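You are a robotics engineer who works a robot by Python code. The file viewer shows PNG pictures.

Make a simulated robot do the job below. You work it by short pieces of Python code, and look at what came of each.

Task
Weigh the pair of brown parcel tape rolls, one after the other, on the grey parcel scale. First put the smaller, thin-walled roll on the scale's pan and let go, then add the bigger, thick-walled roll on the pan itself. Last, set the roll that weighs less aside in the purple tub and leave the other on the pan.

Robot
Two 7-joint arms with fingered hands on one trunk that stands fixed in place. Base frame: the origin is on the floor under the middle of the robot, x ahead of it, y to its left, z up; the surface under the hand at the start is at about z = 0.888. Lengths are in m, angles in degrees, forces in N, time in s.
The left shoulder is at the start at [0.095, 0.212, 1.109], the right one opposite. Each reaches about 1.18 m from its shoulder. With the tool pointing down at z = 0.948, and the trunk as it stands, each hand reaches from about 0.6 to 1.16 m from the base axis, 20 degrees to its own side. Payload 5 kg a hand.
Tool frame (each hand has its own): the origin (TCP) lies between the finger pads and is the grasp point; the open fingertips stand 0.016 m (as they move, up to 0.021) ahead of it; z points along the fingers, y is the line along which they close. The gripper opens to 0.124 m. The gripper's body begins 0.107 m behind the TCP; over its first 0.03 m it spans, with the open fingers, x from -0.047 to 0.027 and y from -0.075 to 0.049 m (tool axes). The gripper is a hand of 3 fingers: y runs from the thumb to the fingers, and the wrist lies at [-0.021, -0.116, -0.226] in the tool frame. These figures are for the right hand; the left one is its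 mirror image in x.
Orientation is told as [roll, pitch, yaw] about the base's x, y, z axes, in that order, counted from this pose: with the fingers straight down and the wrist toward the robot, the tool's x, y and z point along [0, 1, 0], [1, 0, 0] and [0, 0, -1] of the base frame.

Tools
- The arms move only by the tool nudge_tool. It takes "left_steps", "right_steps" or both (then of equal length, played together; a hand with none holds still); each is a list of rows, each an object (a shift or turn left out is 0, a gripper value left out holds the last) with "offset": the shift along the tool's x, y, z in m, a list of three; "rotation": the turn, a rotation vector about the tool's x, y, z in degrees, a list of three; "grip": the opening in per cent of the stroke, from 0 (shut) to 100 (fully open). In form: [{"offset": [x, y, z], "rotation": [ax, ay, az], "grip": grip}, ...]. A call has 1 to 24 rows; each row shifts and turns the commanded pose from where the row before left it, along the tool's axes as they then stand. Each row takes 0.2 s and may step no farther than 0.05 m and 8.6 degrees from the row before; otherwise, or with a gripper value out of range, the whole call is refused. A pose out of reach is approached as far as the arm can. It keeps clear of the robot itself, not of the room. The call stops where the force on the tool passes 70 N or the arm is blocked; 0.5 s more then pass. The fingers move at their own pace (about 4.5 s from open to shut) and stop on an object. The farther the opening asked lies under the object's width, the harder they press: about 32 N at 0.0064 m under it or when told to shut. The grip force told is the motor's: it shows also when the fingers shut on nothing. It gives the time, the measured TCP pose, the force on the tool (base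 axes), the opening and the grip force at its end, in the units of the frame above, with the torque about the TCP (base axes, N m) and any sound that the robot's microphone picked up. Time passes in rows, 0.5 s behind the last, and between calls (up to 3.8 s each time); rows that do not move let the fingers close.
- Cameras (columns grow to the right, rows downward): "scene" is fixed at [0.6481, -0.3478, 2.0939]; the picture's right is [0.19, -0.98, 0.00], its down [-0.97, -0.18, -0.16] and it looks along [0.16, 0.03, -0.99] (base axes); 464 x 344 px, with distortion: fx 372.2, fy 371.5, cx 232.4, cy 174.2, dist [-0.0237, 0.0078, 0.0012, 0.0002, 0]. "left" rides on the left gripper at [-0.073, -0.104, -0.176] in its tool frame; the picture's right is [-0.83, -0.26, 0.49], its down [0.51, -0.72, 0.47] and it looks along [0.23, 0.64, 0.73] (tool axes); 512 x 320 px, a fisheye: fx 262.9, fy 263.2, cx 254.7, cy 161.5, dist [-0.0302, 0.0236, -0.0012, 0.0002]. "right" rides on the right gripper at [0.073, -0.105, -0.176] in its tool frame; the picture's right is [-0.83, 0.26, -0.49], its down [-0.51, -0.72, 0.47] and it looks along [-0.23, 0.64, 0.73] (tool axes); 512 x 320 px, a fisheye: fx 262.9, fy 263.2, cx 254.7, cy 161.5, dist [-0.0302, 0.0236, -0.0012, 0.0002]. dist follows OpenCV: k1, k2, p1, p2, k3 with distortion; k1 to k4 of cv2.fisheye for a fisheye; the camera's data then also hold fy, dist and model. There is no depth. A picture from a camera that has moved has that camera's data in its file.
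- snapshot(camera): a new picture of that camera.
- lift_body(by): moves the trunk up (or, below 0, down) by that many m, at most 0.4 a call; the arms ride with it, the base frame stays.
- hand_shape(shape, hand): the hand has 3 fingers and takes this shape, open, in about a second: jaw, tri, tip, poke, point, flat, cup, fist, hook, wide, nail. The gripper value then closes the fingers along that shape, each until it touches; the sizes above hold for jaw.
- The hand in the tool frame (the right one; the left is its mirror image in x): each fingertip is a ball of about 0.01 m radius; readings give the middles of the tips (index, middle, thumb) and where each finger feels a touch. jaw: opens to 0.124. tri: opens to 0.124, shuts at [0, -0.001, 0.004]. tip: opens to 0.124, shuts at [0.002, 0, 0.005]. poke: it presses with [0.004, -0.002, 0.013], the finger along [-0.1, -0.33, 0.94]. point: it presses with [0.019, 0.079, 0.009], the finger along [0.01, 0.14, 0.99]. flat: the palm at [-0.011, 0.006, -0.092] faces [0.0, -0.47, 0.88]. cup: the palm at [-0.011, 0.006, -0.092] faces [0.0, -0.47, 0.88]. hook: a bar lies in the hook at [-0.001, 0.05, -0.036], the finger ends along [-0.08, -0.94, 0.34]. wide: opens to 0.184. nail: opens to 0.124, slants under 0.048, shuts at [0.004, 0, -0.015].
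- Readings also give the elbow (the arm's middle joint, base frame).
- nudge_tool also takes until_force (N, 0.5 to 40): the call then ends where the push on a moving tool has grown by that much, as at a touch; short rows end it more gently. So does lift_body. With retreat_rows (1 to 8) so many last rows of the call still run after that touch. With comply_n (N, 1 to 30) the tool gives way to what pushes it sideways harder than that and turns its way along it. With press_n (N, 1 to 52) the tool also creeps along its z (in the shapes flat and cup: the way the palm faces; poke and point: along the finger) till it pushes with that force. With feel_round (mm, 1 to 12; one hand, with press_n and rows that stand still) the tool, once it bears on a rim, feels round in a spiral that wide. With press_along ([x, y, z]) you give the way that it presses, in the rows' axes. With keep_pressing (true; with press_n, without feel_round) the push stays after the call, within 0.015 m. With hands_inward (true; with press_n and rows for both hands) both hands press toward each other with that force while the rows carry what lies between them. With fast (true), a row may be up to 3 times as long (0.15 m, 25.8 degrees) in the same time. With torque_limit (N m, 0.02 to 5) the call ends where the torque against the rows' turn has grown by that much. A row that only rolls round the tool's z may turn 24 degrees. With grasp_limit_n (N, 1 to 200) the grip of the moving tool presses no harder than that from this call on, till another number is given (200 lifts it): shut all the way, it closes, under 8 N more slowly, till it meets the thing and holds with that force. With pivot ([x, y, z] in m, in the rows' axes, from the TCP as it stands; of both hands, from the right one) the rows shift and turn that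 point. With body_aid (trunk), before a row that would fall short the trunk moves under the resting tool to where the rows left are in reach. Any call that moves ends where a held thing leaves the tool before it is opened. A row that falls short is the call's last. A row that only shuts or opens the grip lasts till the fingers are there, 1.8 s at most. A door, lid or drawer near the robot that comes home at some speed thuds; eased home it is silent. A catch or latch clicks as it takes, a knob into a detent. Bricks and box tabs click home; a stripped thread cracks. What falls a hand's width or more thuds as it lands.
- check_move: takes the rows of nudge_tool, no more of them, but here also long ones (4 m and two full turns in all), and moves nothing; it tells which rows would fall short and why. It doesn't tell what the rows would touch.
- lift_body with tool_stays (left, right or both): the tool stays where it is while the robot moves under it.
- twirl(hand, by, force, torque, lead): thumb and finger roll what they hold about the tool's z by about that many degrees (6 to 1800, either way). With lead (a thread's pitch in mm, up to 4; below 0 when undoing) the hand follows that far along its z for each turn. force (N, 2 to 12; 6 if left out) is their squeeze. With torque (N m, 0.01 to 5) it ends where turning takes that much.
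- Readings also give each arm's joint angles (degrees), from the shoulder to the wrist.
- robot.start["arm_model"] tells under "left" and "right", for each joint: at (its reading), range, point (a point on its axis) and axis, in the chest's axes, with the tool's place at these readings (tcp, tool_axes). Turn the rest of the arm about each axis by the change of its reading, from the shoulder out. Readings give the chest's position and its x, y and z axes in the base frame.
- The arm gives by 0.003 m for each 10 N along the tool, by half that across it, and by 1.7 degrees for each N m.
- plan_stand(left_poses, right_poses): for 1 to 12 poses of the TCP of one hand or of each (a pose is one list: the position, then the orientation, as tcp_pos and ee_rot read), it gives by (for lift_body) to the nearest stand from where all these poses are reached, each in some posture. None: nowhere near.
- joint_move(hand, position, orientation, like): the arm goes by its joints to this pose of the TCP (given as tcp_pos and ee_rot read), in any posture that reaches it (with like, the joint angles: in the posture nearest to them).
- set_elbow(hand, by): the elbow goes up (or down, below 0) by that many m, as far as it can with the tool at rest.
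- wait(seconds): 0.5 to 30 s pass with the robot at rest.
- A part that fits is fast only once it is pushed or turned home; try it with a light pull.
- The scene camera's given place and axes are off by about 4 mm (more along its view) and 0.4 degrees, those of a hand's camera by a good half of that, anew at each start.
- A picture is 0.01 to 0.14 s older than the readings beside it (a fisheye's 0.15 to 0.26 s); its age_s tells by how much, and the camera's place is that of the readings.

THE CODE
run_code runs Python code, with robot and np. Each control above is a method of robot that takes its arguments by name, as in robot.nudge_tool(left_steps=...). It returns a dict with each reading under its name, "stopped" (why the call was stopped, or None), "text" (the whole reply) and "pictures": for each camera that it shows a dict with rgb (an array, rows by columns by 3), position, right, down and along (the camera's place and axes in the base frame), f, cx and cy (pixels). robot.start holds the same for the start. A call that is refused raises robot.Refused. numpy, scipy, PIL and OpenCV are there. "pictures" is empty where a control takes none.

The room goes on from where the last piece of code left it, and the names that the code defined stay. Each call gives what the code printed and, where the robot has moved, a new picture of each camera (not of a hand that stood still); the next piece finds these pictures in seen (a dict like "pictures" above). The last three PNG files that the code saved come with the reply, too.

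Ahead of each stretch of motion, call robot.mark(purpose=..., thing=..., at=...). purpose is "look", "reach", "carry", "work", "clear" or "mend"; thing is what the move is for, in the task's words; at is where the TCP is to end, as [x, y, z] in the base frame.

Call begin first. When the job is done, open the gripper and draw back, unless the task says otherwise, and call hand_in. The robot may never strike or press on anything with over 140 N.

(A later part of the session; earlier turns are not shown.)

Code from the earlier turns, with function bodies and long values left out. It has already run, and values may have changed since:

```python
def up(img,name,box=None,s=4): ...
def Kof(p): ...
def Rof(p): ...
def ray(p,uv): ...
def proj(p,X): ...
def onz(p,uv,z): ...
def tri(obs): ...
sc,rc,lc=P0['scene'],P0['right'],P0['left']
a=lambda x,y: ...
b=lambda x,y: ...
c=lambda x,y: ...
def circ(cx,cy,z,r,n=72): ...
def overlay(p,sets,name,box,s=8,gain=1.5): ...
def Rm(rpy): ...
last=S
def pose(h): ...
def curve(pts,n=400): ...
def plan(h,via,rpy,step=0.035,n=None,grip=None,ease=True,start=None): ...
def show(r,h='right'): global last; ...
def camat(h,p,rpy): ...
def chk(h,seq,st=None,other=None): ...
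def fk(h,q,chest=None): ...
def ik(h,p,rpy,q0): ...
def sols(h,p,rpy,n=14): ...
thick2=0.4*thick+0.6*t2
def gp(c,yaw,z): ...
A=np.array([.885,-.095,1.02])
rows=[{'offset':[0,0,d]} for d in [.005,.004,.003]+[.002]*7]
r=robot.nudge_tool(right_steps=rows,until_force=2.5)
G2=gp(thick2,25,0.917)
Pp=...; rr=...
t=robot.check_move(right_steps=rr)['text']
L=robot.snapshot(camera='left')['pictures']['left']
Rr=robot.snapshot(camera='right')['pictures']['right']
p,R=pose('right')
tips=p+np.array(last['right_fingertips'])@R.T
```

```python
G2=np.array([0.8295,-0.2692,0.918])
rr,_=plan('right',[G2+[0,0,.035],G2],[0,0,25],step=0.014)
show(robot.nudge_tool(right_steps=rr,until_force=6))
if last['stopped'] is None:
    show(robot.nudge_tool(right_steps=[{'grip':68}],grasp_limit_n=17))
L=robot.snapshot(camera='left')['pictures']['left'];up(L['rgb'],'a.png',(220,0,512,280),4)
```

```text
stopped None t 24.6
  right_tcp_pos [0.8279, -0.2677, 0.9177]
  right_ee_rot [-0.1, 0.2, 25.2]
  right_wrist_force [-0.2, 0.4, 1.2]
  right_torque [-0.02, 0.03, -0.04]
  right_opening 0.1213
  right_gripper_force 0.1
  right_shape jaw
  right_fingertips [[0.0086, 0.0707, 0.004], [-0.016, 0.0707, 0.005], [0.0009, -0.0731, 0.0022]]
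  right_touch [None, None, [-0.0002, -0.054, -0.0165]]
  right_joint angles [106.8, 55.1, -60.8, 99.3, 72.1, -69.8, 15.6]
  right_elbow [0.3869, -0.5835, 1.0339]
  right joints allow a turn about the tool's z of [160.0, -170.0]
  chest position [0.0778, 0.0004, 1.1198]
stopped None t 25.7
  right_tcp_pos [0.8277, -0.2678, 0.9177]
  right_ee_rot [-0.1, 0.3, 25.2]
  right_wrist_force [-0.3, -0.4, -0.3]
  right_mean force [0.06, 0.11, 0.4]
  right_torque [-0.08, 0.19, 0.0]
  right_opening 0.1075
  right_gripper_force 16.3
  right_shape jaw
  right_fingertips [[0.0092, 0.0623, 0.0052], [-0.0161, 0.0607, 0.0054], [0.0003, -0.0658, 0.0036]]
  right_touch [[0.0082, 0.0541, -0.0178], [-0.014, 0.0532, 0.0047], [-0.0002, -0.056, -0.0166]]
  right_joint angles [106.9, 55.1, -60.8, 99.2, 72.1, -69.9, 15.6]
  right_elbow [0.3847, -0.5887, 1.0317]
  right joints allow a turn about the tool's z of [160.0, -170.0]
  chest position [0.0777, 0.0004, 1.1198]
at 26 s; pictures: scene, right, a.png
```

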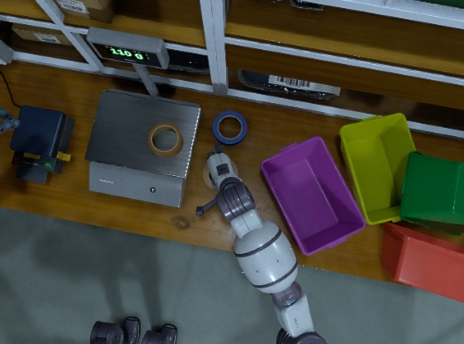

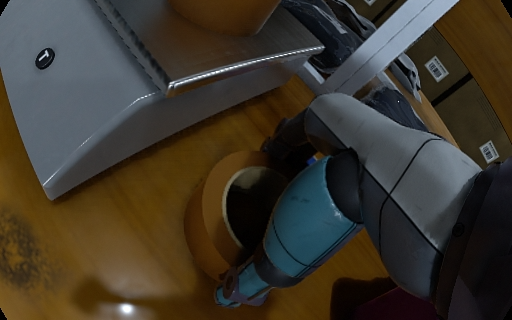

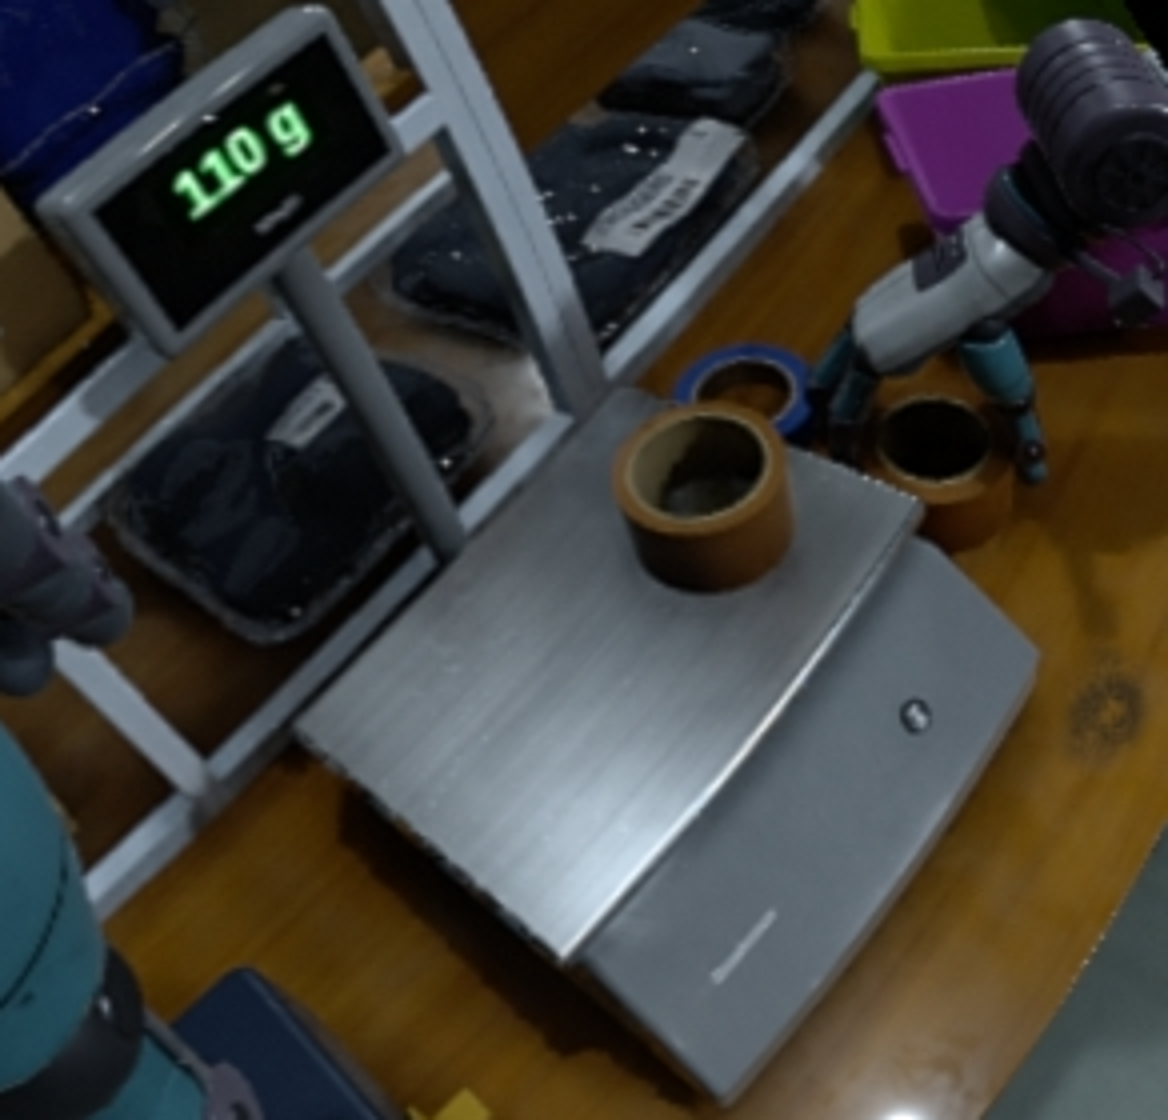

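```python
B=np.array([.89,.048,1.022])
robot.mark(purpose='carry',thing='bigger, thick-walled brown tape roll',at=B.tolist())
show(robot.nudge_tool(right_steps=[{'offset':[0,0,-d]} for d in (.004,.008,.012)]))
p,_=pose('right')
rr,Pp=plan('right',[[p[0],p[1],1.04],[p[0]+.003,p[1]+.012,1.112],[B[0]-.002,B[1]-.006,1.115],[B[0],B[1],1.07],[B[0],B[1],1.038]],[0,0,32],step=0.028)
print(Pp.round(3));t=robot.check_move(right_steps=rr)['text'];print(t)
L=robot.snapshot(camera='left')['pictures']['left'];up(L['rgb'],'a.png',(220,0,512,280),4)
```

```text
stopped None t 26.8
  right_tcp_pos [0.8277, -0.2681, 0.942]
  right_ee_rot [0.0, 0.1, 25.2]
  right_wrist_force [-0.6, -0.6, -1.5]
  right_torque [0.0, 0.01, 0.0]
  right_opening 0.1075
  right_gripper_force 16.6
  right_shape jaw
  right_fingertips [[0.0093, 0.0606, 0.0052], [-0.0161, 0.0607, 0.0054], [-0.0007, -0.0646, 0.0033]]
  right_touch [[0.0086, 0.0526, -0.0141], [-0.0131, 0.0538, 0.0049], [-0.0007, -0.0554, -0.0131]]
  right_joint angles [108.3, 54.8, -59.8, 99.0, 73.0, -71.8, 15.4]
  right_elbow [0.3878, -0.5861, 1.0394]
  right joints allow a turn about the tool's z of [170.0, -170.0]
  chest position [0.0781, 0.0004, 1.1197]
[[ 0.828 -0.268  0.951]
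 [ 0.828 -0.268  0.972]
 [ 0.828 -0.267  0.999]
 [ 0.828 -0.267  1.026]
 [ 0.829 -0.265  1.053]
 [ 0.829 -0.261  1.079]
 [ 0.833 -0.242  1.096]
 [ 0.838 -0.216  1.104]
 [ 0.843 -0.19   1.109]
 [ 0.848 -0.164  1.111]
 [ 0.854 -0.137  1.113]
 [ 0.859 -0.111  1.113]
 [ 0.864 -0.084  1.114]
 [ 0.869 -0.058  1.113]
 [ 0.874 -0.031  1.112]
 [ 0.879 -0.005  1.11 ]
 [ 0.884  0.021  1.106]
 [ 0.889  0.044  1.094]
 [ 0.89   0.047  1.068]
 [ 0.89   0.048  1.047]
 [ 0.89   0.048  1.038]]
every row is in reach
right fingertips at the last pose, as now bent (base frame): [[0.937, 0.088, 1.034], [0.95, 0.067, 1.034], [0.834, 0.014, 1.035]]
at 27 s; pictures: scene, right, a.png
```

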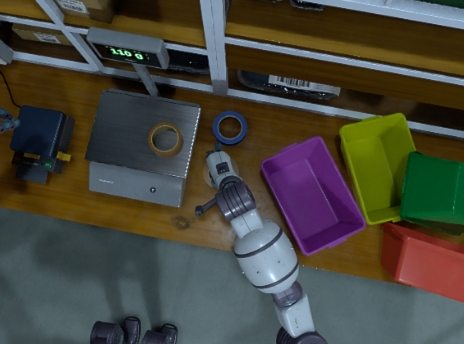

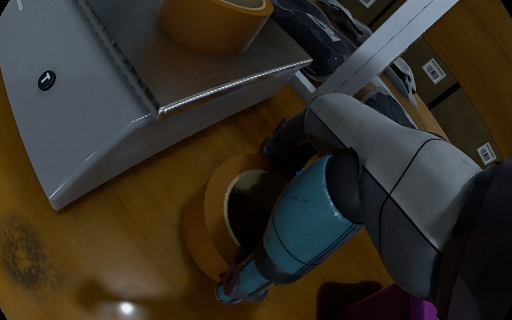

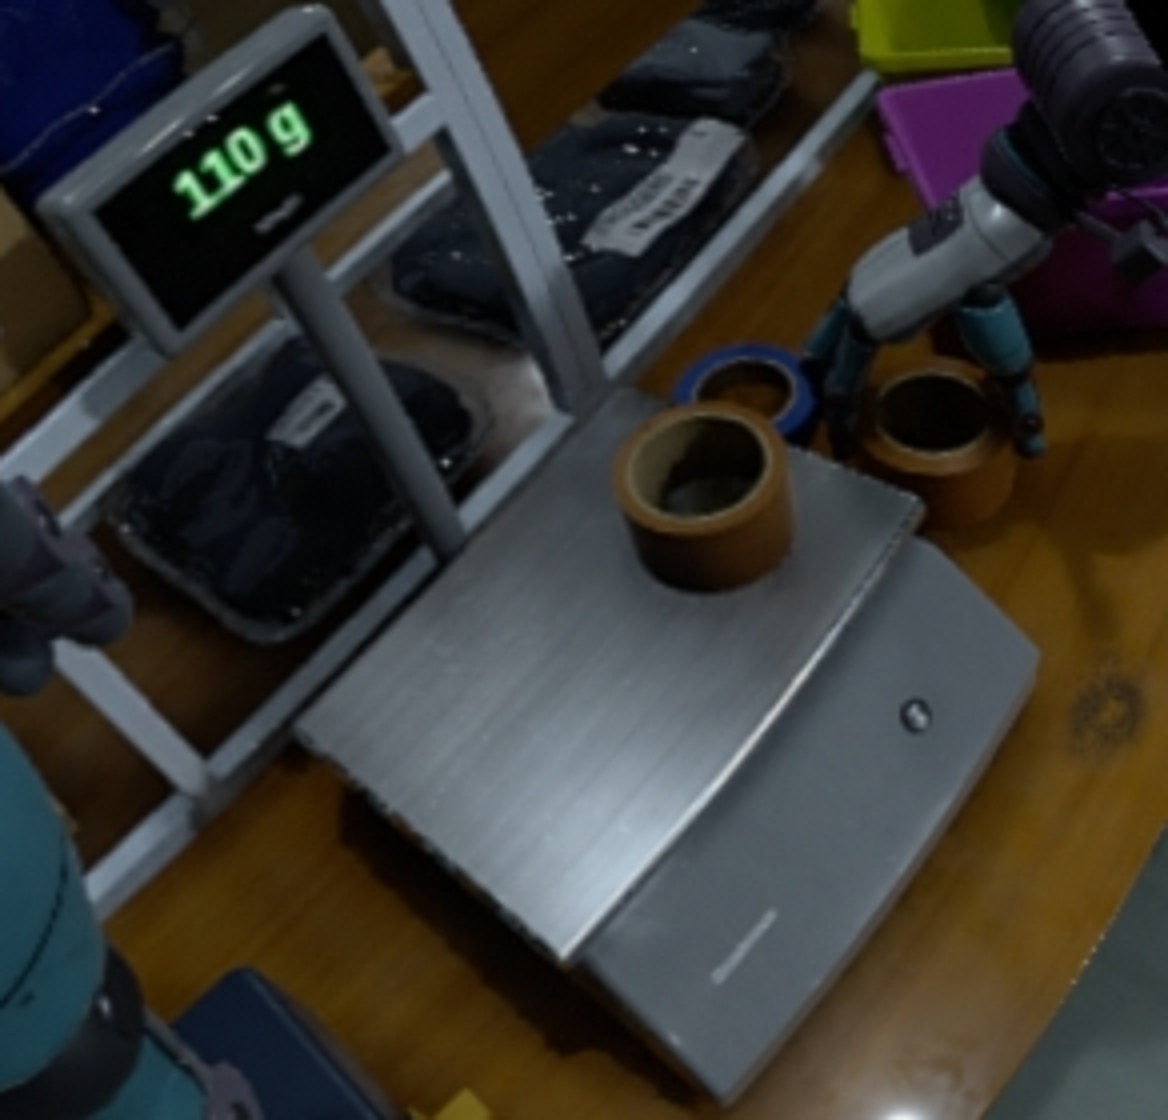

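```python
show(robot.nudge_tool(right_steps=rr))
if last['stopped'] is None and np.linalg.norm(np.array(last['right_tcp_pos'])-[B[0],B[1],1.038])<.008:
    rows=[{'offset':[0,0,d]} for d in [.004,.004,.003]+[.002]*6]
    show(robot.nudge_tool(right_steps=rows,until_force=3))
L=robot.snapshot(camera='left')['pictures']['left'];up(L['rgb'],'a.png',(220,0,512,280),4)
```

```text
stopped None t 31.4
  right_tcp_pos [0.8891, 0.0478, 1.0383]
  right_ee_rot [0.1, -0.4, 31.8]
  right_wrist_force [-0.2, 1.0, -1.9]
  right_torque [0.02, -0.03, -0.02]
  right_opening 0.1062
  right_gripper_force 17.4
  right_shape jaw
  right_fingertips [[0.0076, 0.0591, 0.0056], [-0.0155, 0.0603, 0.0053], [0.0003, -0.0658, 0.0042]]
  right_touch [[0.0065, 0.0526, 0.0045], [-0.015, 0.053, 0.0055], [0.0004, -0.0559, -0.0141]]
  right_joint angles [122.4, 21.9, -66.1, 81.3, 68.0, -78.0, 24.4]
  right_elbow [0.5512, -0.3574, 1.1011]
  right joints allow a turn about the tool's z of [90.0, -100.0]
  chest position [0.0779, -0.0005, 1.1205]
stopped stopped in row 6 (right hand): the force on the tool changed by as much as was asked; the commanded pose now lies on the row's line, as far along as the tool got t 33.0
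  right_tcp_pos [0.8899, 0.0487, 1.0274]
  right_ee_rot [-0.1, -0.4, 31.8]
  right_wrist_force [0.9, 0.1, -1.6]
  right_torque [-0.06, -0.02, 0.05]
  right_opening 0.1069
  right_gripper_force 16.6
  right_shape jaw
  right_fingertips [[0.0076, 0.0591, 0.0056], [-0.0155, 0.0603, 0.0053], [-0.0012, -0.0668, 0.0042]]
  right_touch [[0.0072, 0.0519, 0.0057], [-0.0156, 0.053, 0.0048], [-0.0008, -0.0563, -0.0146]]
  right_joint angles [121.5, 22.0, -66.3, 81.7, 67.3, -77.6, 24.5]
  right_elbow [0.5489, -0.3605, 1.0936]
  right joints allow a turn about the tool's z of [140.0, -100.0]
  chest position [0.078, -0.0004, 1.1204]
at 33 s; pictures: scene, right, a.png
```

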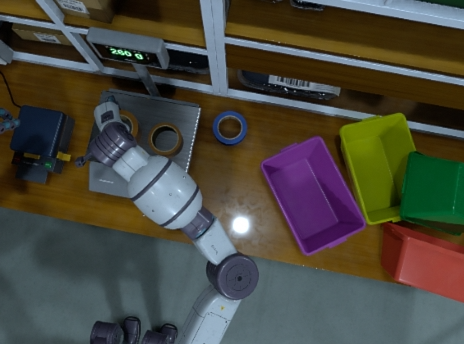

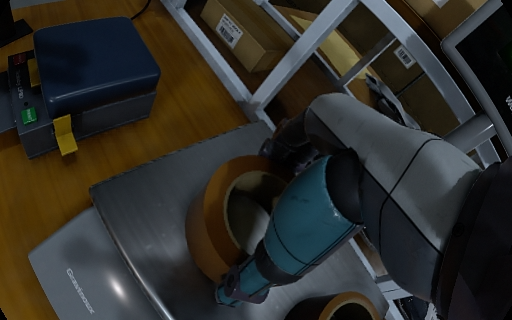

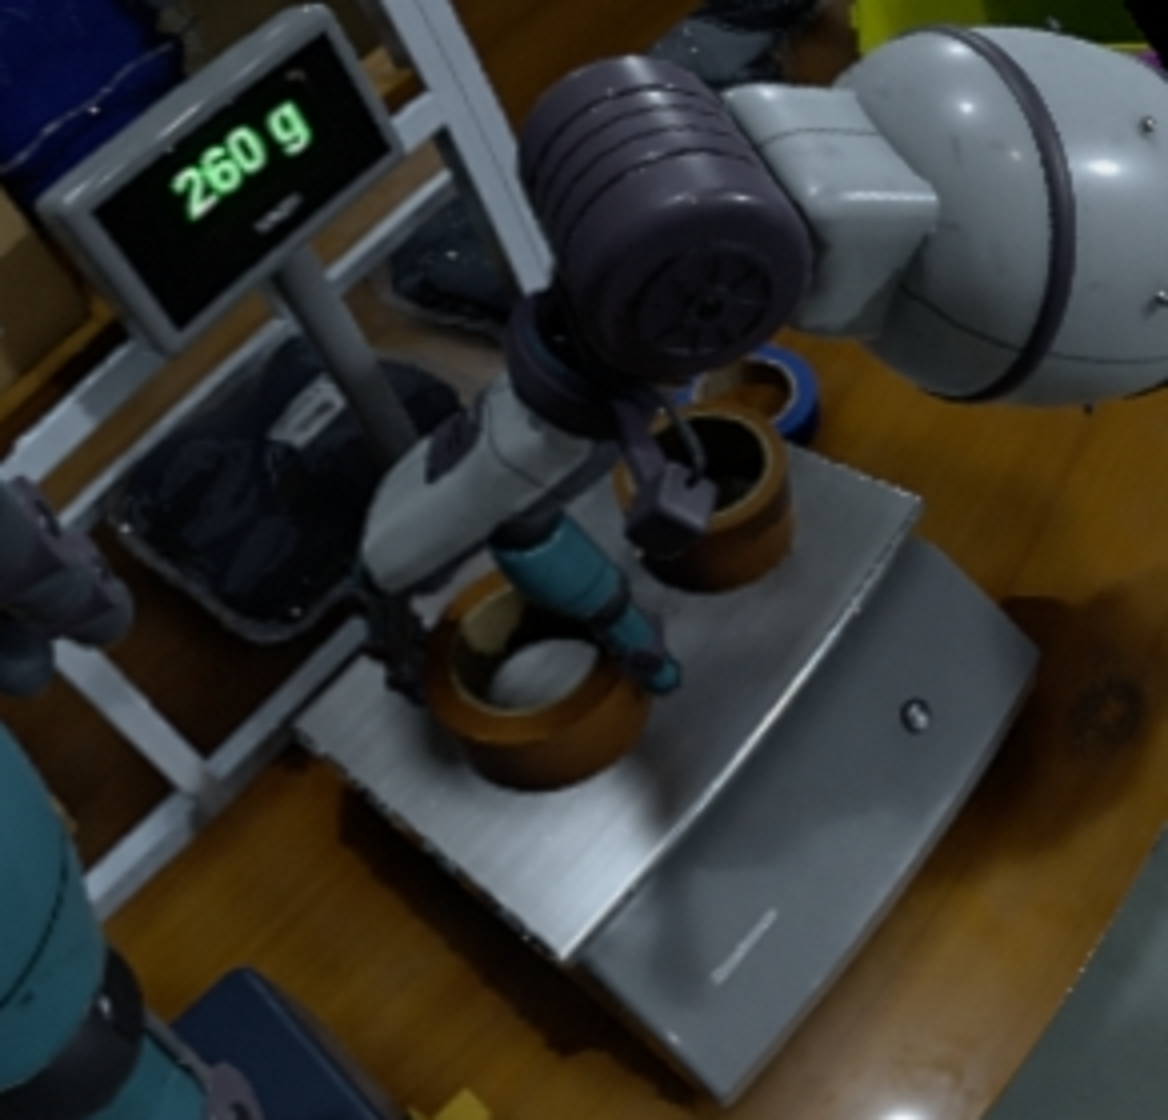

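```python
p,_=pose('right');Bplaced=p.copy()
robot.mark(purpose='clear',thing='bigger, thick-walled brown tape roll',at=[p[0],p[1],1.072])
show(robot.nudge_tool(right_steps=[{'grip':100}]))
if last['right_opening']>0.118:
    show(robot.nudge_tool(right_steps=[{'offset':[0,y,-d]} for y,d in ((-.001,.007),(0,.013),(0,.015),(0,.01))]))
L=robot.snapshot(camera='left')['pictures']['left'];up(L['rgb'],'a.png',(220,0,512,280),4)
```

```text
stopped None t 34.8
  right_tcp_pos [0.8899, 0.0489, 1.0271]
  right_ee_rot [0.2, -0.5, 31.8]
  right_wrist_force [0.1, 0.7, 0.0]
  right_mean force [-0.1, 0.13, -0.03]
  right_torque [-0.01, -0.01, -0.01]
  right_opening 0.118
  right_gripper_force 0.1
  right_shape jaw
  right_fingertips [[0.0077, 0.0713, 0.0038], [-0.0148, 0.0722, 0.0052], [-0.0005, -0.0729, 0.0017]]
  right_joint angles [121.4, 22.1, -66.2, 81.7, 67.3, -77.5, 24.5]
  right_elbow [0.5492, -0.3609, 1.092]
  right joints allow a turn about the tool's z of [140.0, -100.0]
  chest position [0.0779, -0.0004, 1.1204]
at 35 s; pictures: scene, right, a.png
```

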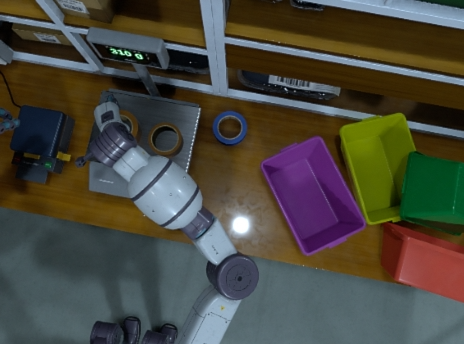

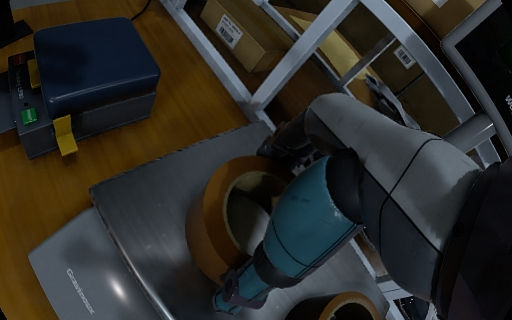

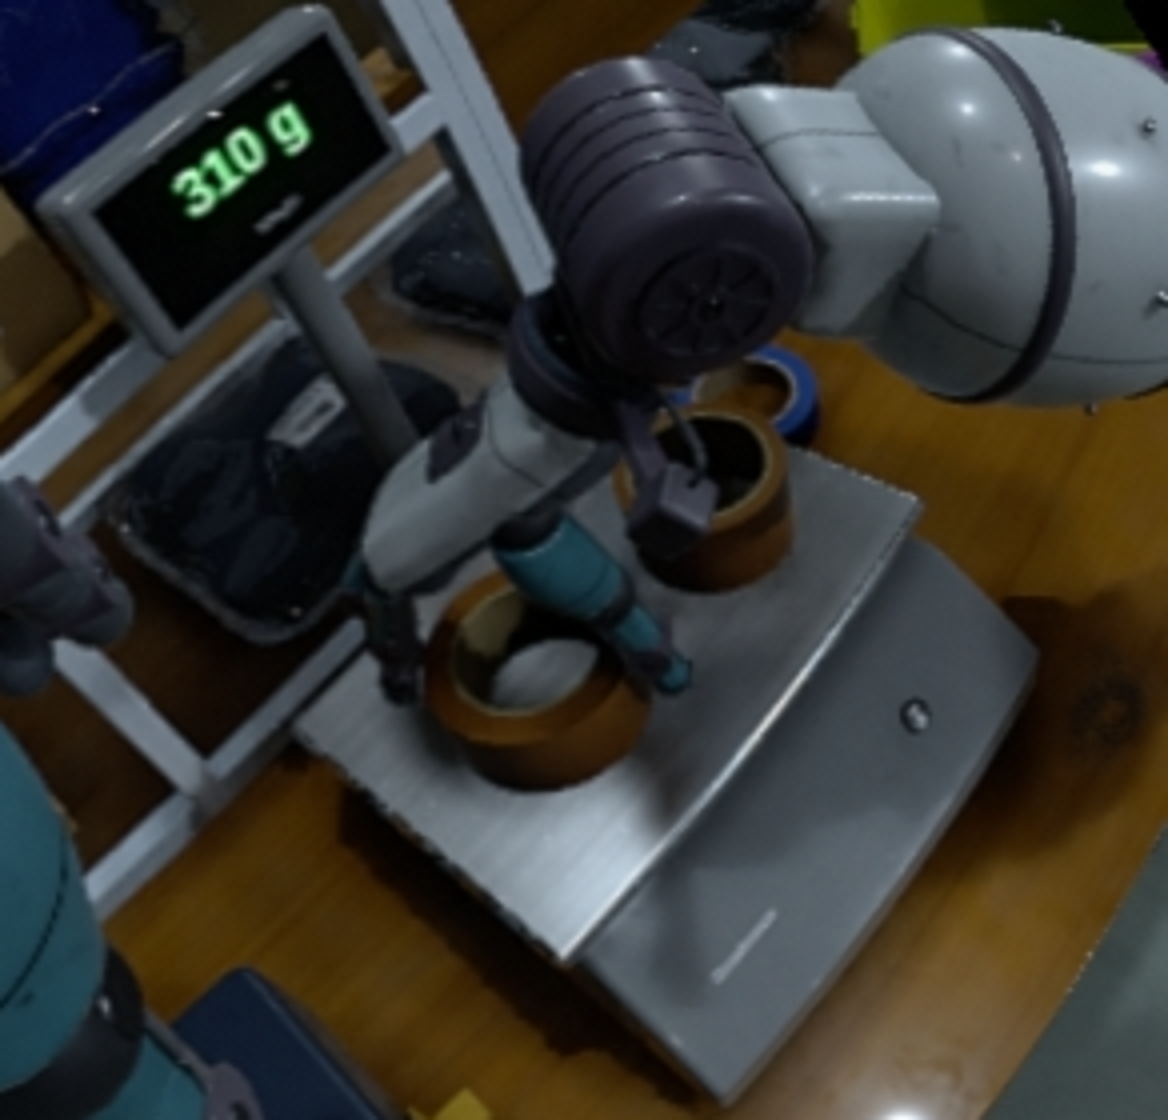

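```python
print(tri([(seen['scene'],np.array([165.3,139.0])),(L,np.array([701/4-.5+220,466/4-.5]))]))
p,R=pose('right')
G3=np.array([0.884,-0.0942,1.0212])
rr,Pp=plan('right',[p+[-.001,-.0006,.04],[p[0],p[1]-.004,1.097],[G3[0],G3[1]+.004,1.097],G3+[0,0,.045],G3],[0,0,30],step=0.022)
print(Pp.round(3));t=robot.check_move(right_steps=rr)['text'];print(t)
if t.startswith('every'):
    robot.mark(purpose='reach',thing='roll that weighs less (thin-walled)',at=G3.tolist())
    show(robot.nudge_tool(right_steps=rr))
L=robot.snapshot(camera='left')['pictures']['left'];up(L['rgb'],'a.png',(220,0,512,280),4)
```

```text
(array([ 0.8849, -0.1022,  1.0364]), [[-0.3, -0.8], [1.0, 0.2]])
[[ 0.89   0.049  1.035]
 [ 0.889  0.048  1.051]
 [ 0.889  0.047  1.072]
 [ 0.889  0.039  1.09 ]
 [ 0.889  0.018  1.095]
 [ 0.888 -0.004  1.097]
 [ 0.887 -0.026  1.097]
 [ 0.886 -0.047  1.096]
 [ 0.885 -0.069  1.094]
 [ 0.884 -0.089  1.087]
 [ 0.884 -0.093  1.067]
 [ 0.884 -0.094  1.045]
 [ 0.884 -0.094  1.029]
 [ 0.884 -0.094  1.021]]
every row is in reach
right fingertips at the last pose, as now bent (base frame): [[0.942, -0.053, 1.018], [0.954, -0.072, 1.017], [0.821, -0.132, 1.021]]
stopped None t 40.6
  right_tcp_pos [0.8843, -0.0952, 1.0225]
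  right_ee_rot [-0.1, 0.1, 30.3]
  right_wrist_force [0.1, 0.0, 0.0]
  right_torque [0.02, -0.01, 0.01]
  right_opening 0.1179
  right_gripper_force 0.0
  right_shape jaw
  right_fingertips [[0.0077, 0.0713, 0.0038], [-0.0148, 0.0722, 0.0052], [-0.0005, -0.0729, 0.0017]]
  right_joint angles [118.7, 35.0, -63.0, 87.3, 71.4, -77.9, 18.2]
  right_elbow [0.5019, -0.4636, 1.0816]
  right joints allow a turn about the tool's z of [160.0, -100.0]
  chest position [0.0777, 0.0003, 1.1203]
at 41 s; pictures: scene, right, a.png
```

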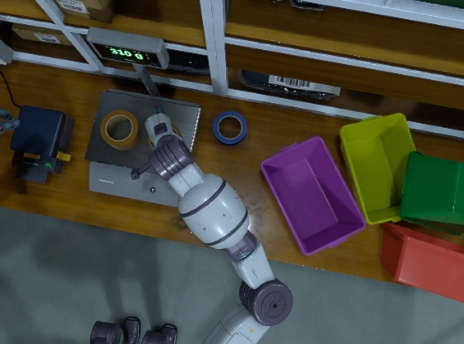

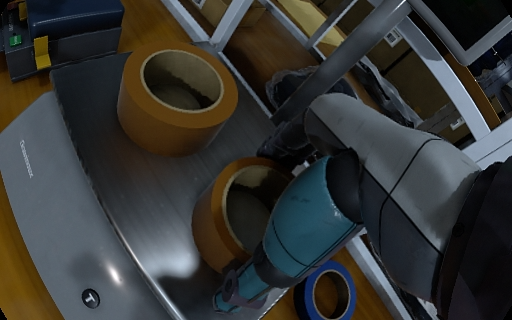

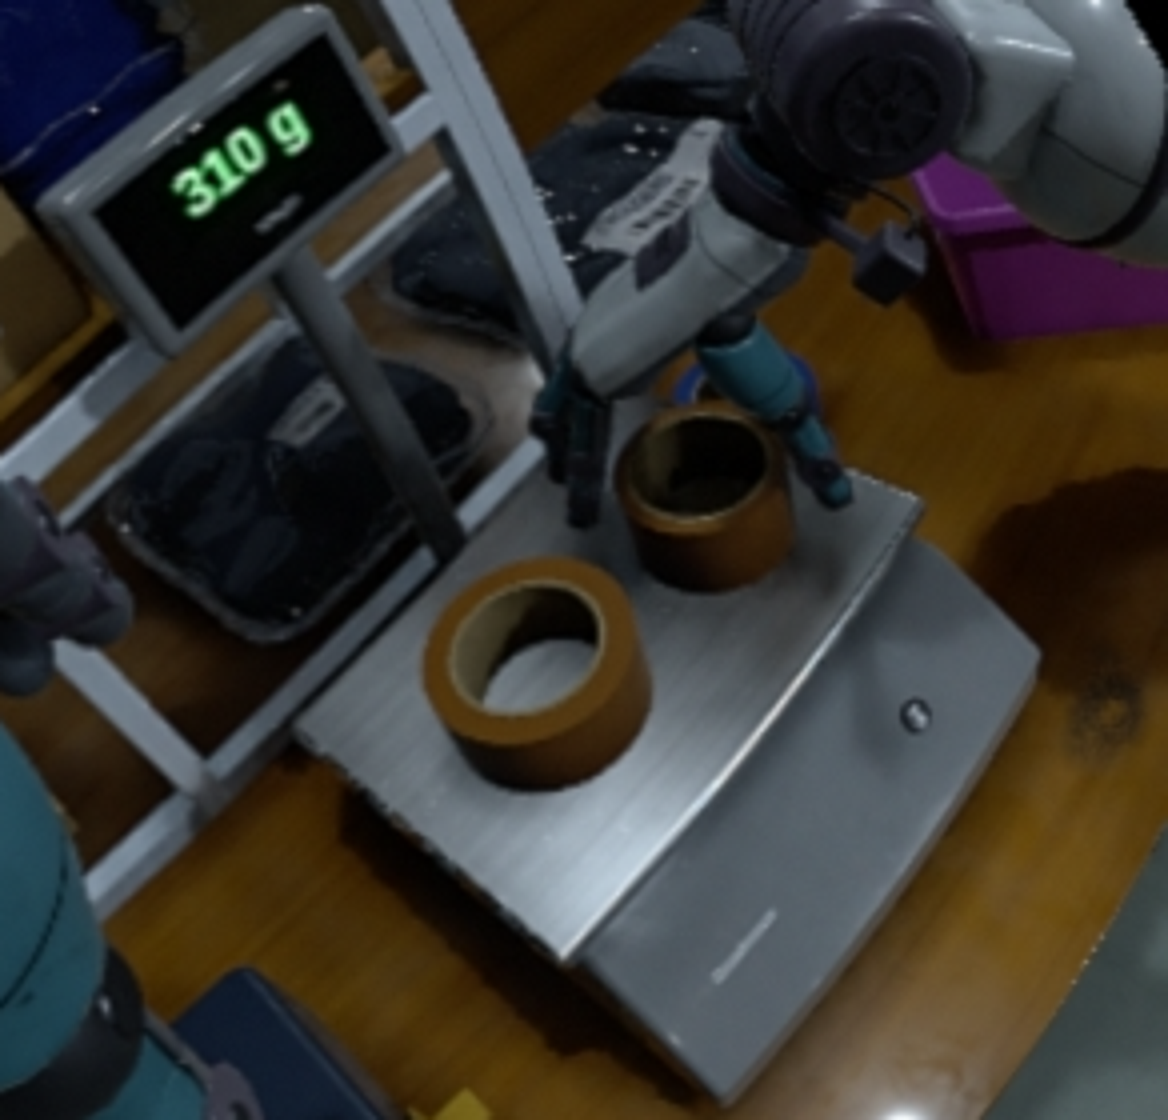

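```python
fl=np.array([onz(sc,np.array(u)/3-.5,.892) for u in [(812,524),(918,474),(1015,665),(908,715)]]);rim=np.array([onz(sc,np.array(u)/3-.5,1.02) for u in [(783,490),(958,408),(1100,682),(918,768)]])
print(fl.round(3),fl.mean(0),rim.round(3),rim.mean(0))
show(robot.nudge_tool(right_steps=[{'grip':60}],grasp_limit_n=15))
c_=(fl.mean(0)+rim.mean(0))[:2]/2
T=gp(c_+[0,.001],36,0.921);p,_=pose('right')
rr,Pp=plan('right',[[p[0],p[1]-.002,1.075],[p[0]-.015,p[1]-.08,1.11],[T[0],T[1]+.003,1.115],[T[0],T[1],1.07]],[0,0,36],step=0.032)
print(T,Pp.round(3));t=robot.check_move(right_steps=rr+[{'offset':[0,0,.15]}])['text'];print(t)
if t.startswith('every') and .085<last['right_opening']<.1 and last['right_gripper_force']>10:
    robot.mark(purpose='carry',thing='roll that weighs less (thin-walled)',at=T.tolist())
    show(robot.nudge_tool(right_steps=rr))
L=robot.snapshot(camera='left')['pictures']['left'];up(L['rgb'],'a.png',(220,0,512,280),4)
Rr=robot.snapshot(camera='right')['pictures']['right']
def poly(c): return np.vstack([np.linspace(c[i],c[(i+1)%4],20) for i in range(4)])
overlay(Rr,[poly(fl),poly(rim),circ(*T[:2],.892,.049)],'b.png',(60,30,420,320),3.5)
```

```text
[[ 0.863 -0.433  0.892]
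 [ 0.939 -0.538  0.892]
 [ 0.752 -0.673  0.892]
 [ 0.679 -0.568  0.892]] [ 0.80825427 -0.55292573  0.892     ] [[ 0.868 -0.39   1.02 ]
 [ 0.982 -0.546  1.02 ]
 [ 0.74  -0.72   1.02 ]
 [ 0.629 -0.562  1.02 ]] [ 0.80464857 -0.55471324  1.02      ]
stopped None t 44.4
  right_tcp_pos [0.8839, -0.0945, 1.0215]
  right_ee_rot [-0.1, 0.2, 30.3]
  right_wrist_force [1.0, 0.8, 0.1]
  right_mean force [-0.06, -0.08, -0.08]
  right_torque [-0.01, -0.03, 0.02]
  right_opening 0.0923
  right_gripper_force 15.0
  right_shape jaw
  right_fingertips [[0.0086, 0.0577, 0.0048], [-0.0151, 0.0585, 0.0054], [0.0003, -0.053, 0.0038]]
  right_touch [[0.0076, 0.0508, 0.0056], [-0.0132, 0.0498, 0.0047], [0.0009, -0.045, 0.0037]]
  right_joint angles [118.7, 35.0, -63.1, 87.3, 71.3, -77.9, 18.2]
  right_elbow [0.5037, -0.4588, 1.078]
  right joints allow a turn about the tool's z of [160.0, -100.0]
  chest position [0.0778, 0.0003, 1.1203]
[ 0.80527585 -0.55120145  0.921     ] [[ 0.884 -0.095  1.032]
 [ 0.883 -0.1    1.054]
 [ 0.88  -0.117  1.08 ]
 [ 0.875 -0.142  1.095]
 [ 0.87  -0.172  1.102]
 [ 0.865 -0.201  1.105]
 [ 0.859 -0.231  1.108]
 [ 0.854 -0.261  1.11 ]
 [ 0.849 -0.292  1.111]
 [ 0.844 -0.322  1.112]
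 [ 0.839 -0.352  1.112]
 [ 0.834 -0.382  1.113]
 [ 0.828 -0.412  1.112]
 [ 0.823 -0.442  1.111]
 [ 0.818 -0.472  1.108]
 [ 0.813 -0.502  1.103]
 [ 0.809 -0.53   1.094]
 [ 0.806 -0.548  1.08 ]
 [ 0.805 -0.551  1.07 ]]
every row is in reach
right fingertips at the last pose, as now bent (base frame): [[0.847, -0.51, 0.916], [0.861, -0.53, 0.916], [0.762, -0.583, 0.917]]
stopped None t 48.7
  right_tcp_pos [0.8044, -0.5524, 1.0707]
  right_ee_rot [-0.3, -0.1, 35.8]
  right_wrist_force [0.8, 0.0, -1.4]
  right_torque [-0.02, 0.02, -0.04]
  right_opening 0.0917
  right_gripper_force 14.9
  right_shape jaw
  right_fingertips [[0.0075, 0.0578, 0.0043], [-0.0156, 0.0572, 0.0043], [0.0015, -0.0522, 0.0042]]
  right_touch [[0.0078, 0.0512, 0.0055], [-0.0127, 0.0497, 0.0047], [0.0015, -0.0451, 0.0039]]
  right_joint angles [116.7, 64.3, -51.4, 73.2, 94.5, -85.8, -27.7]
  right_elbow [0.3284, -0.631, 1.0946]
  right joints allow a turn about the tool's z of [180.0, -60.0]
  chest position [0.0785, -0.0003, 1.1178]
at 49 s; pictures: scene, right, a.png, b.png
```

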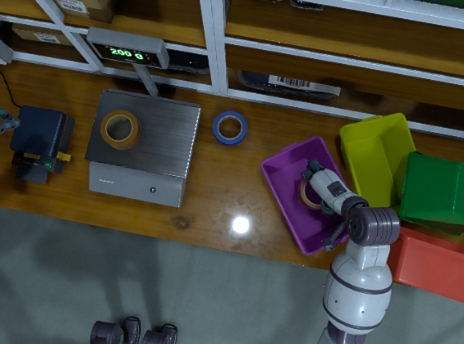

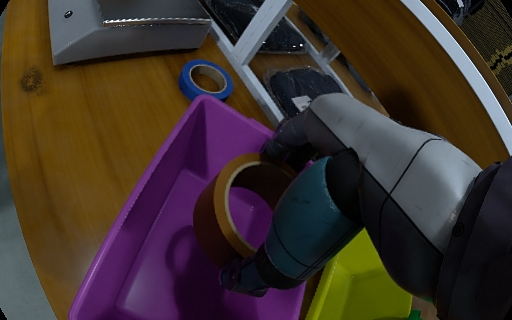

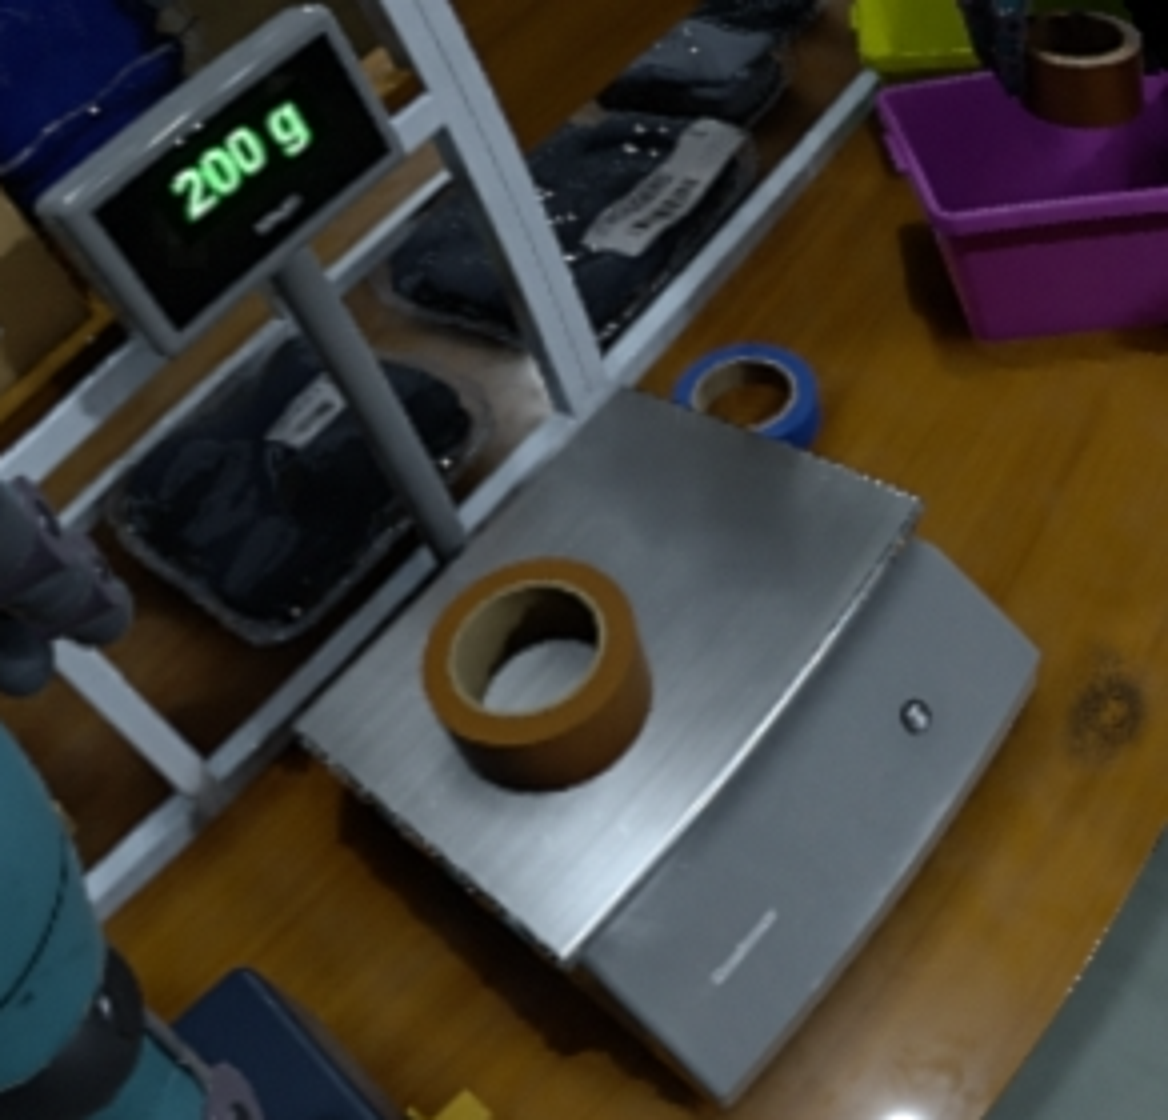

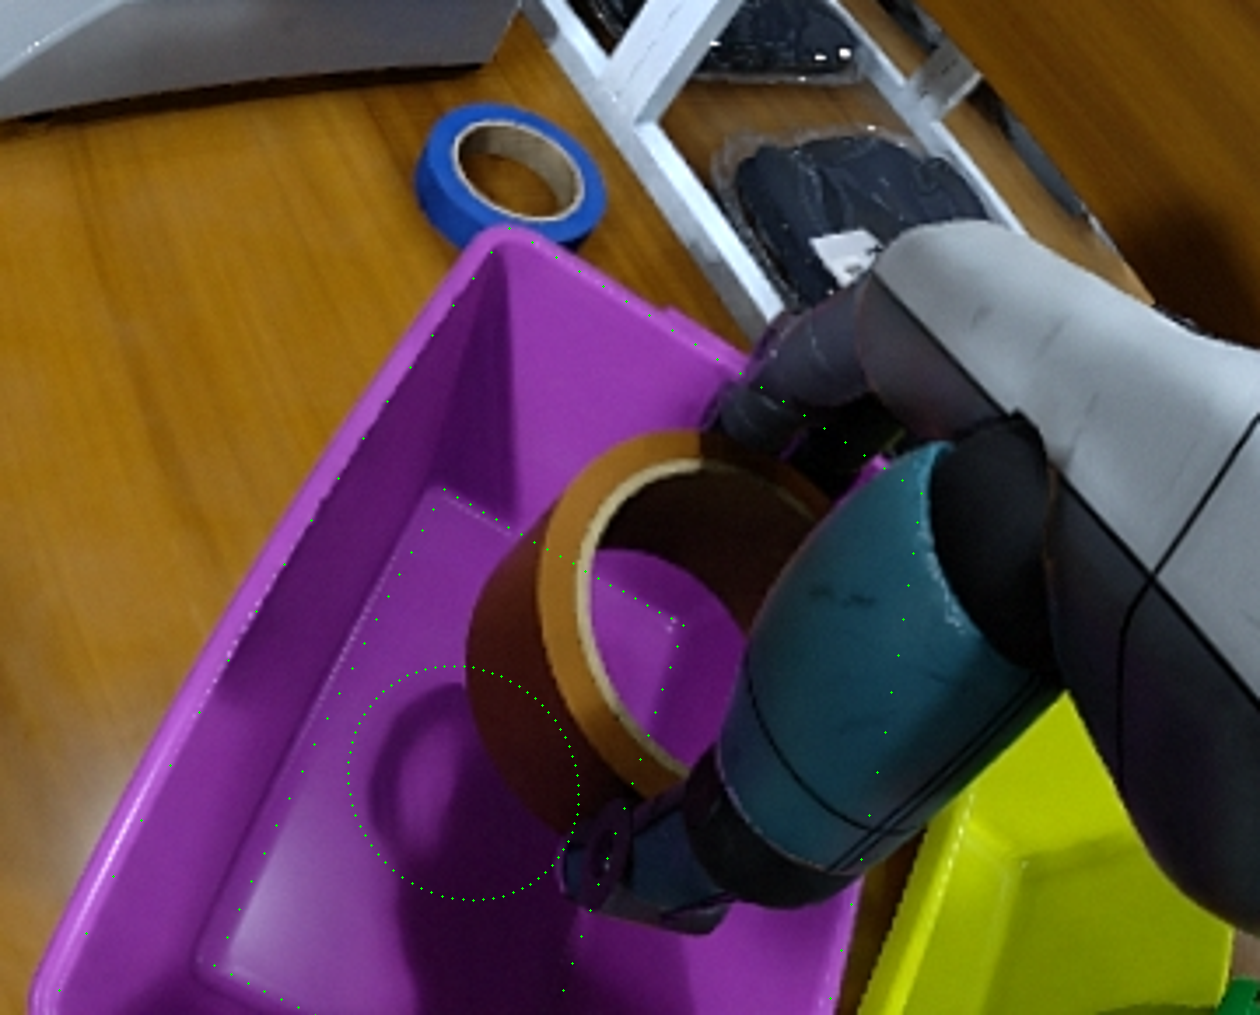

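```python
T=np.array([0.8065,-0.5485,0.921])
robot.mark(purpose='carry',thing='roll that weighs less (thin-walled)',at=T.tolist())
rr,_=plan('right',[[T[0],T[1],1.0],[T[0],T[1],0.94]],[0,0,36],step=0.024)
show(robot.nudge_tool(right_steps=rr))
if last['stopped'] is None and np.linalg.norm(last['right_wrist_force'])<4:
    rows=[{'offset':[0,0,d]} for d in [.004,.004,.003]+[.002]*8]
    show(robot.nudge_tool(right_steps=rows,until_force=2.5))
```

```text
stopped None t 50.7
  right_tcp_pos [0.8061, -0.5475, 0.9399]
  right_ee_rot [0.2, -0.1, 35.7]
  right_wrist_force [-0.1, -0.3, -0.4]
  right_torque [-0.02, -0.01, -0.04]
  right_opening 0.092
  right_gripper_force 15.5
  right_shape jaw
  right_fingertips [[0.0075, 0.0578, 0.0043], [-0.0155, 0.0566, 0.0054], [0.0015, -0.0522, 0.0042]]
  right_touch [[0.008, 0.0511, 0.0048], [-0.0129, 0.0499, 0.0052], [0.001, -0.0453, 0.0037]]
  right_joint angles [104.2, 67.7, -52.5, 78.0, 96.5, -73.4, -29.8]
  right_elbow [0.2991, -0.6414, 1.0533]
  right joints allow a turn about the tool's z of [210.0, -70.0]
  chest position [0.0789, -0.0004, 1.1174]
stopped stopped in row 11 (right hand): the force on the tool changed by as much as was asked; the commanded pose now lies on the row's line, as far along as the tool got t 53.4
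  right_tcp_pos [0.8057, -0.5474, 0.9197]
  right_ee_rot [0.1, 0.0, 35.7]
  right_wrist_force [-0.1, -0.1, 0.4]
  right_torque [-0.05, -0.01, 0.02]
  right_opening 0.092
  right_gripper_force 15.5
  right_shape jaw
  right_fingertips [[0.0075, 0.0578, 0.0043], [-0.0155, 0.0566, 0.0054], [0.0003, -0.0531, 0.0038]]
  right_touch [[0.0086, 0.0509, 0.0051], [-0.0126, 0.0497, 0.0044], [0.001, -0.0451, 0.0038]]
  right_joint angles [102.0, 67.9, -52.3, 78.4, 96.5, -71.6, -30.3]
  right_elbow [0.2943, -0.6449, 1.0435]
  right joints allow a turn about the tool's z of [210.0, -80.0]
  chest position [0.0787, -0.0002, 1.1174]
at 53 s; pictures: scene, right
```

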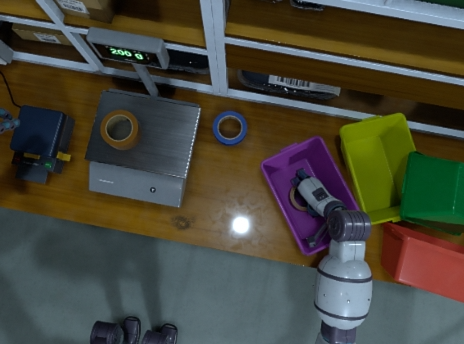

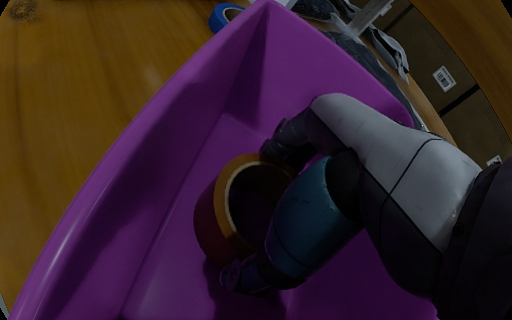

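```python
p,_=pose('right');E=[0.735,-0.55,1.16]
rr,Pp=plan('right',[[p[0],p[1],1.02],[p[0],p[1],1.12],E],[0,0,33],step=0.032)
t=robot.check_move(right_steps=rr)['text'];print(Pp.round(3),t)
robot.mark(purpose='clear',thing='roll that weighs less (thin-walled)',at=E)
show(robot.nudge_tool(right_steps=[{'grip':100}]))
if t.startswith('every') and last['right_opening']>0.11:
    show(robot.nudge_tool(right_steps=rr))
L=robot.snapshot(camera='left')['pictures']['left'];up(L['rgb'],'a.png',(220,0,512,280),4)
Sx=robot.snapshot(camera='scene')['pictures']['scene'];up(Sx['rgb'],'b.png',None,3)
```

```text
[[ 0.806 -0.547  0.93 ]
 [ 0.806 -0.547  0.952]
 [ 0.806 -0.547  0.981]
 [ 0.806 -0.547  1.011]
 [ 0.806 -0.547  1.04 ]
 [ 0.806 -0.547  1.07 ]
 [ 0.8   -0.548  1.098]
 [ 0.784 -0.548  1.123]
 [ 0.762 -0.549  1.142]
 [ 0.744 -0.55   1.155]
 [ 0.735 -0.55   1.16 ]] every row is in reach
right fingertips at the last pose, as now bent (base frame): [[0.781, -0.512, 1.155], [0.793, -0.532, 1.154], [0.693, -0.58, 1.156]]
stopped None t 55.1
  right_tcp_pos [0.8065, -0.5484, 0.9186]
  right_ee_rot [0.2, -0.1, 35.7]
  right_wrist_force [0.3, -0.2, -0.7]
  right_mean force [-0.12, 0.1, 0.22]
  right_torque [0.04, -0.01, -0.02]
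  right_opening 0.119
  right_gripper_force 0.1
  right_shape jaw
  right_fingertips [[0.0089, 0.0711, 0.0044], [-0.0167, 0.072, 0.0056], [0.0008, -0.0726, 0.0019]]
  right_joint angles [102.0, 67.9, -52.2, 78.3, 96.6, -71.6, -30.5]
  right_elbow [0.2943, -0.6449, 1.0435]
  right joints allow a turn about the tool's z of [210.0, -80.0]
  chest position [0.0787, -0.0003, 1.1174]
stopped None t 57.8
  right_tcp_pos [0.7351, -0.55, 1.1602]
  right_ee_rot [0.1, 0.1, 33.6]
  right_wrist_force [-0.2, 0.2, -0.2]
  right_torque [0.03, 0.01, -0.02]
  right_opening 0.119
  right_gripper_force 0.1
  right_shape jaw
  right_fingertips [[0.0089, 0.0711, 0.0044], [-0.0155, 0.0717, 0.0047], [0.0008, -0.0726, 0.0019]]
  right_joint angles [121.3, 68.1, -47.3, 79.9, 95.3, -93.9, -20.0]
  right_elbow [0.2984, -0.6421, 1.1186]
  right joints allow a turn about the tool's z of [120.0, -60.0]
  chest position [0.0787, -0.0003, 1.1176]
at 58 s; pictures: scene, right, a.png, b.png
```

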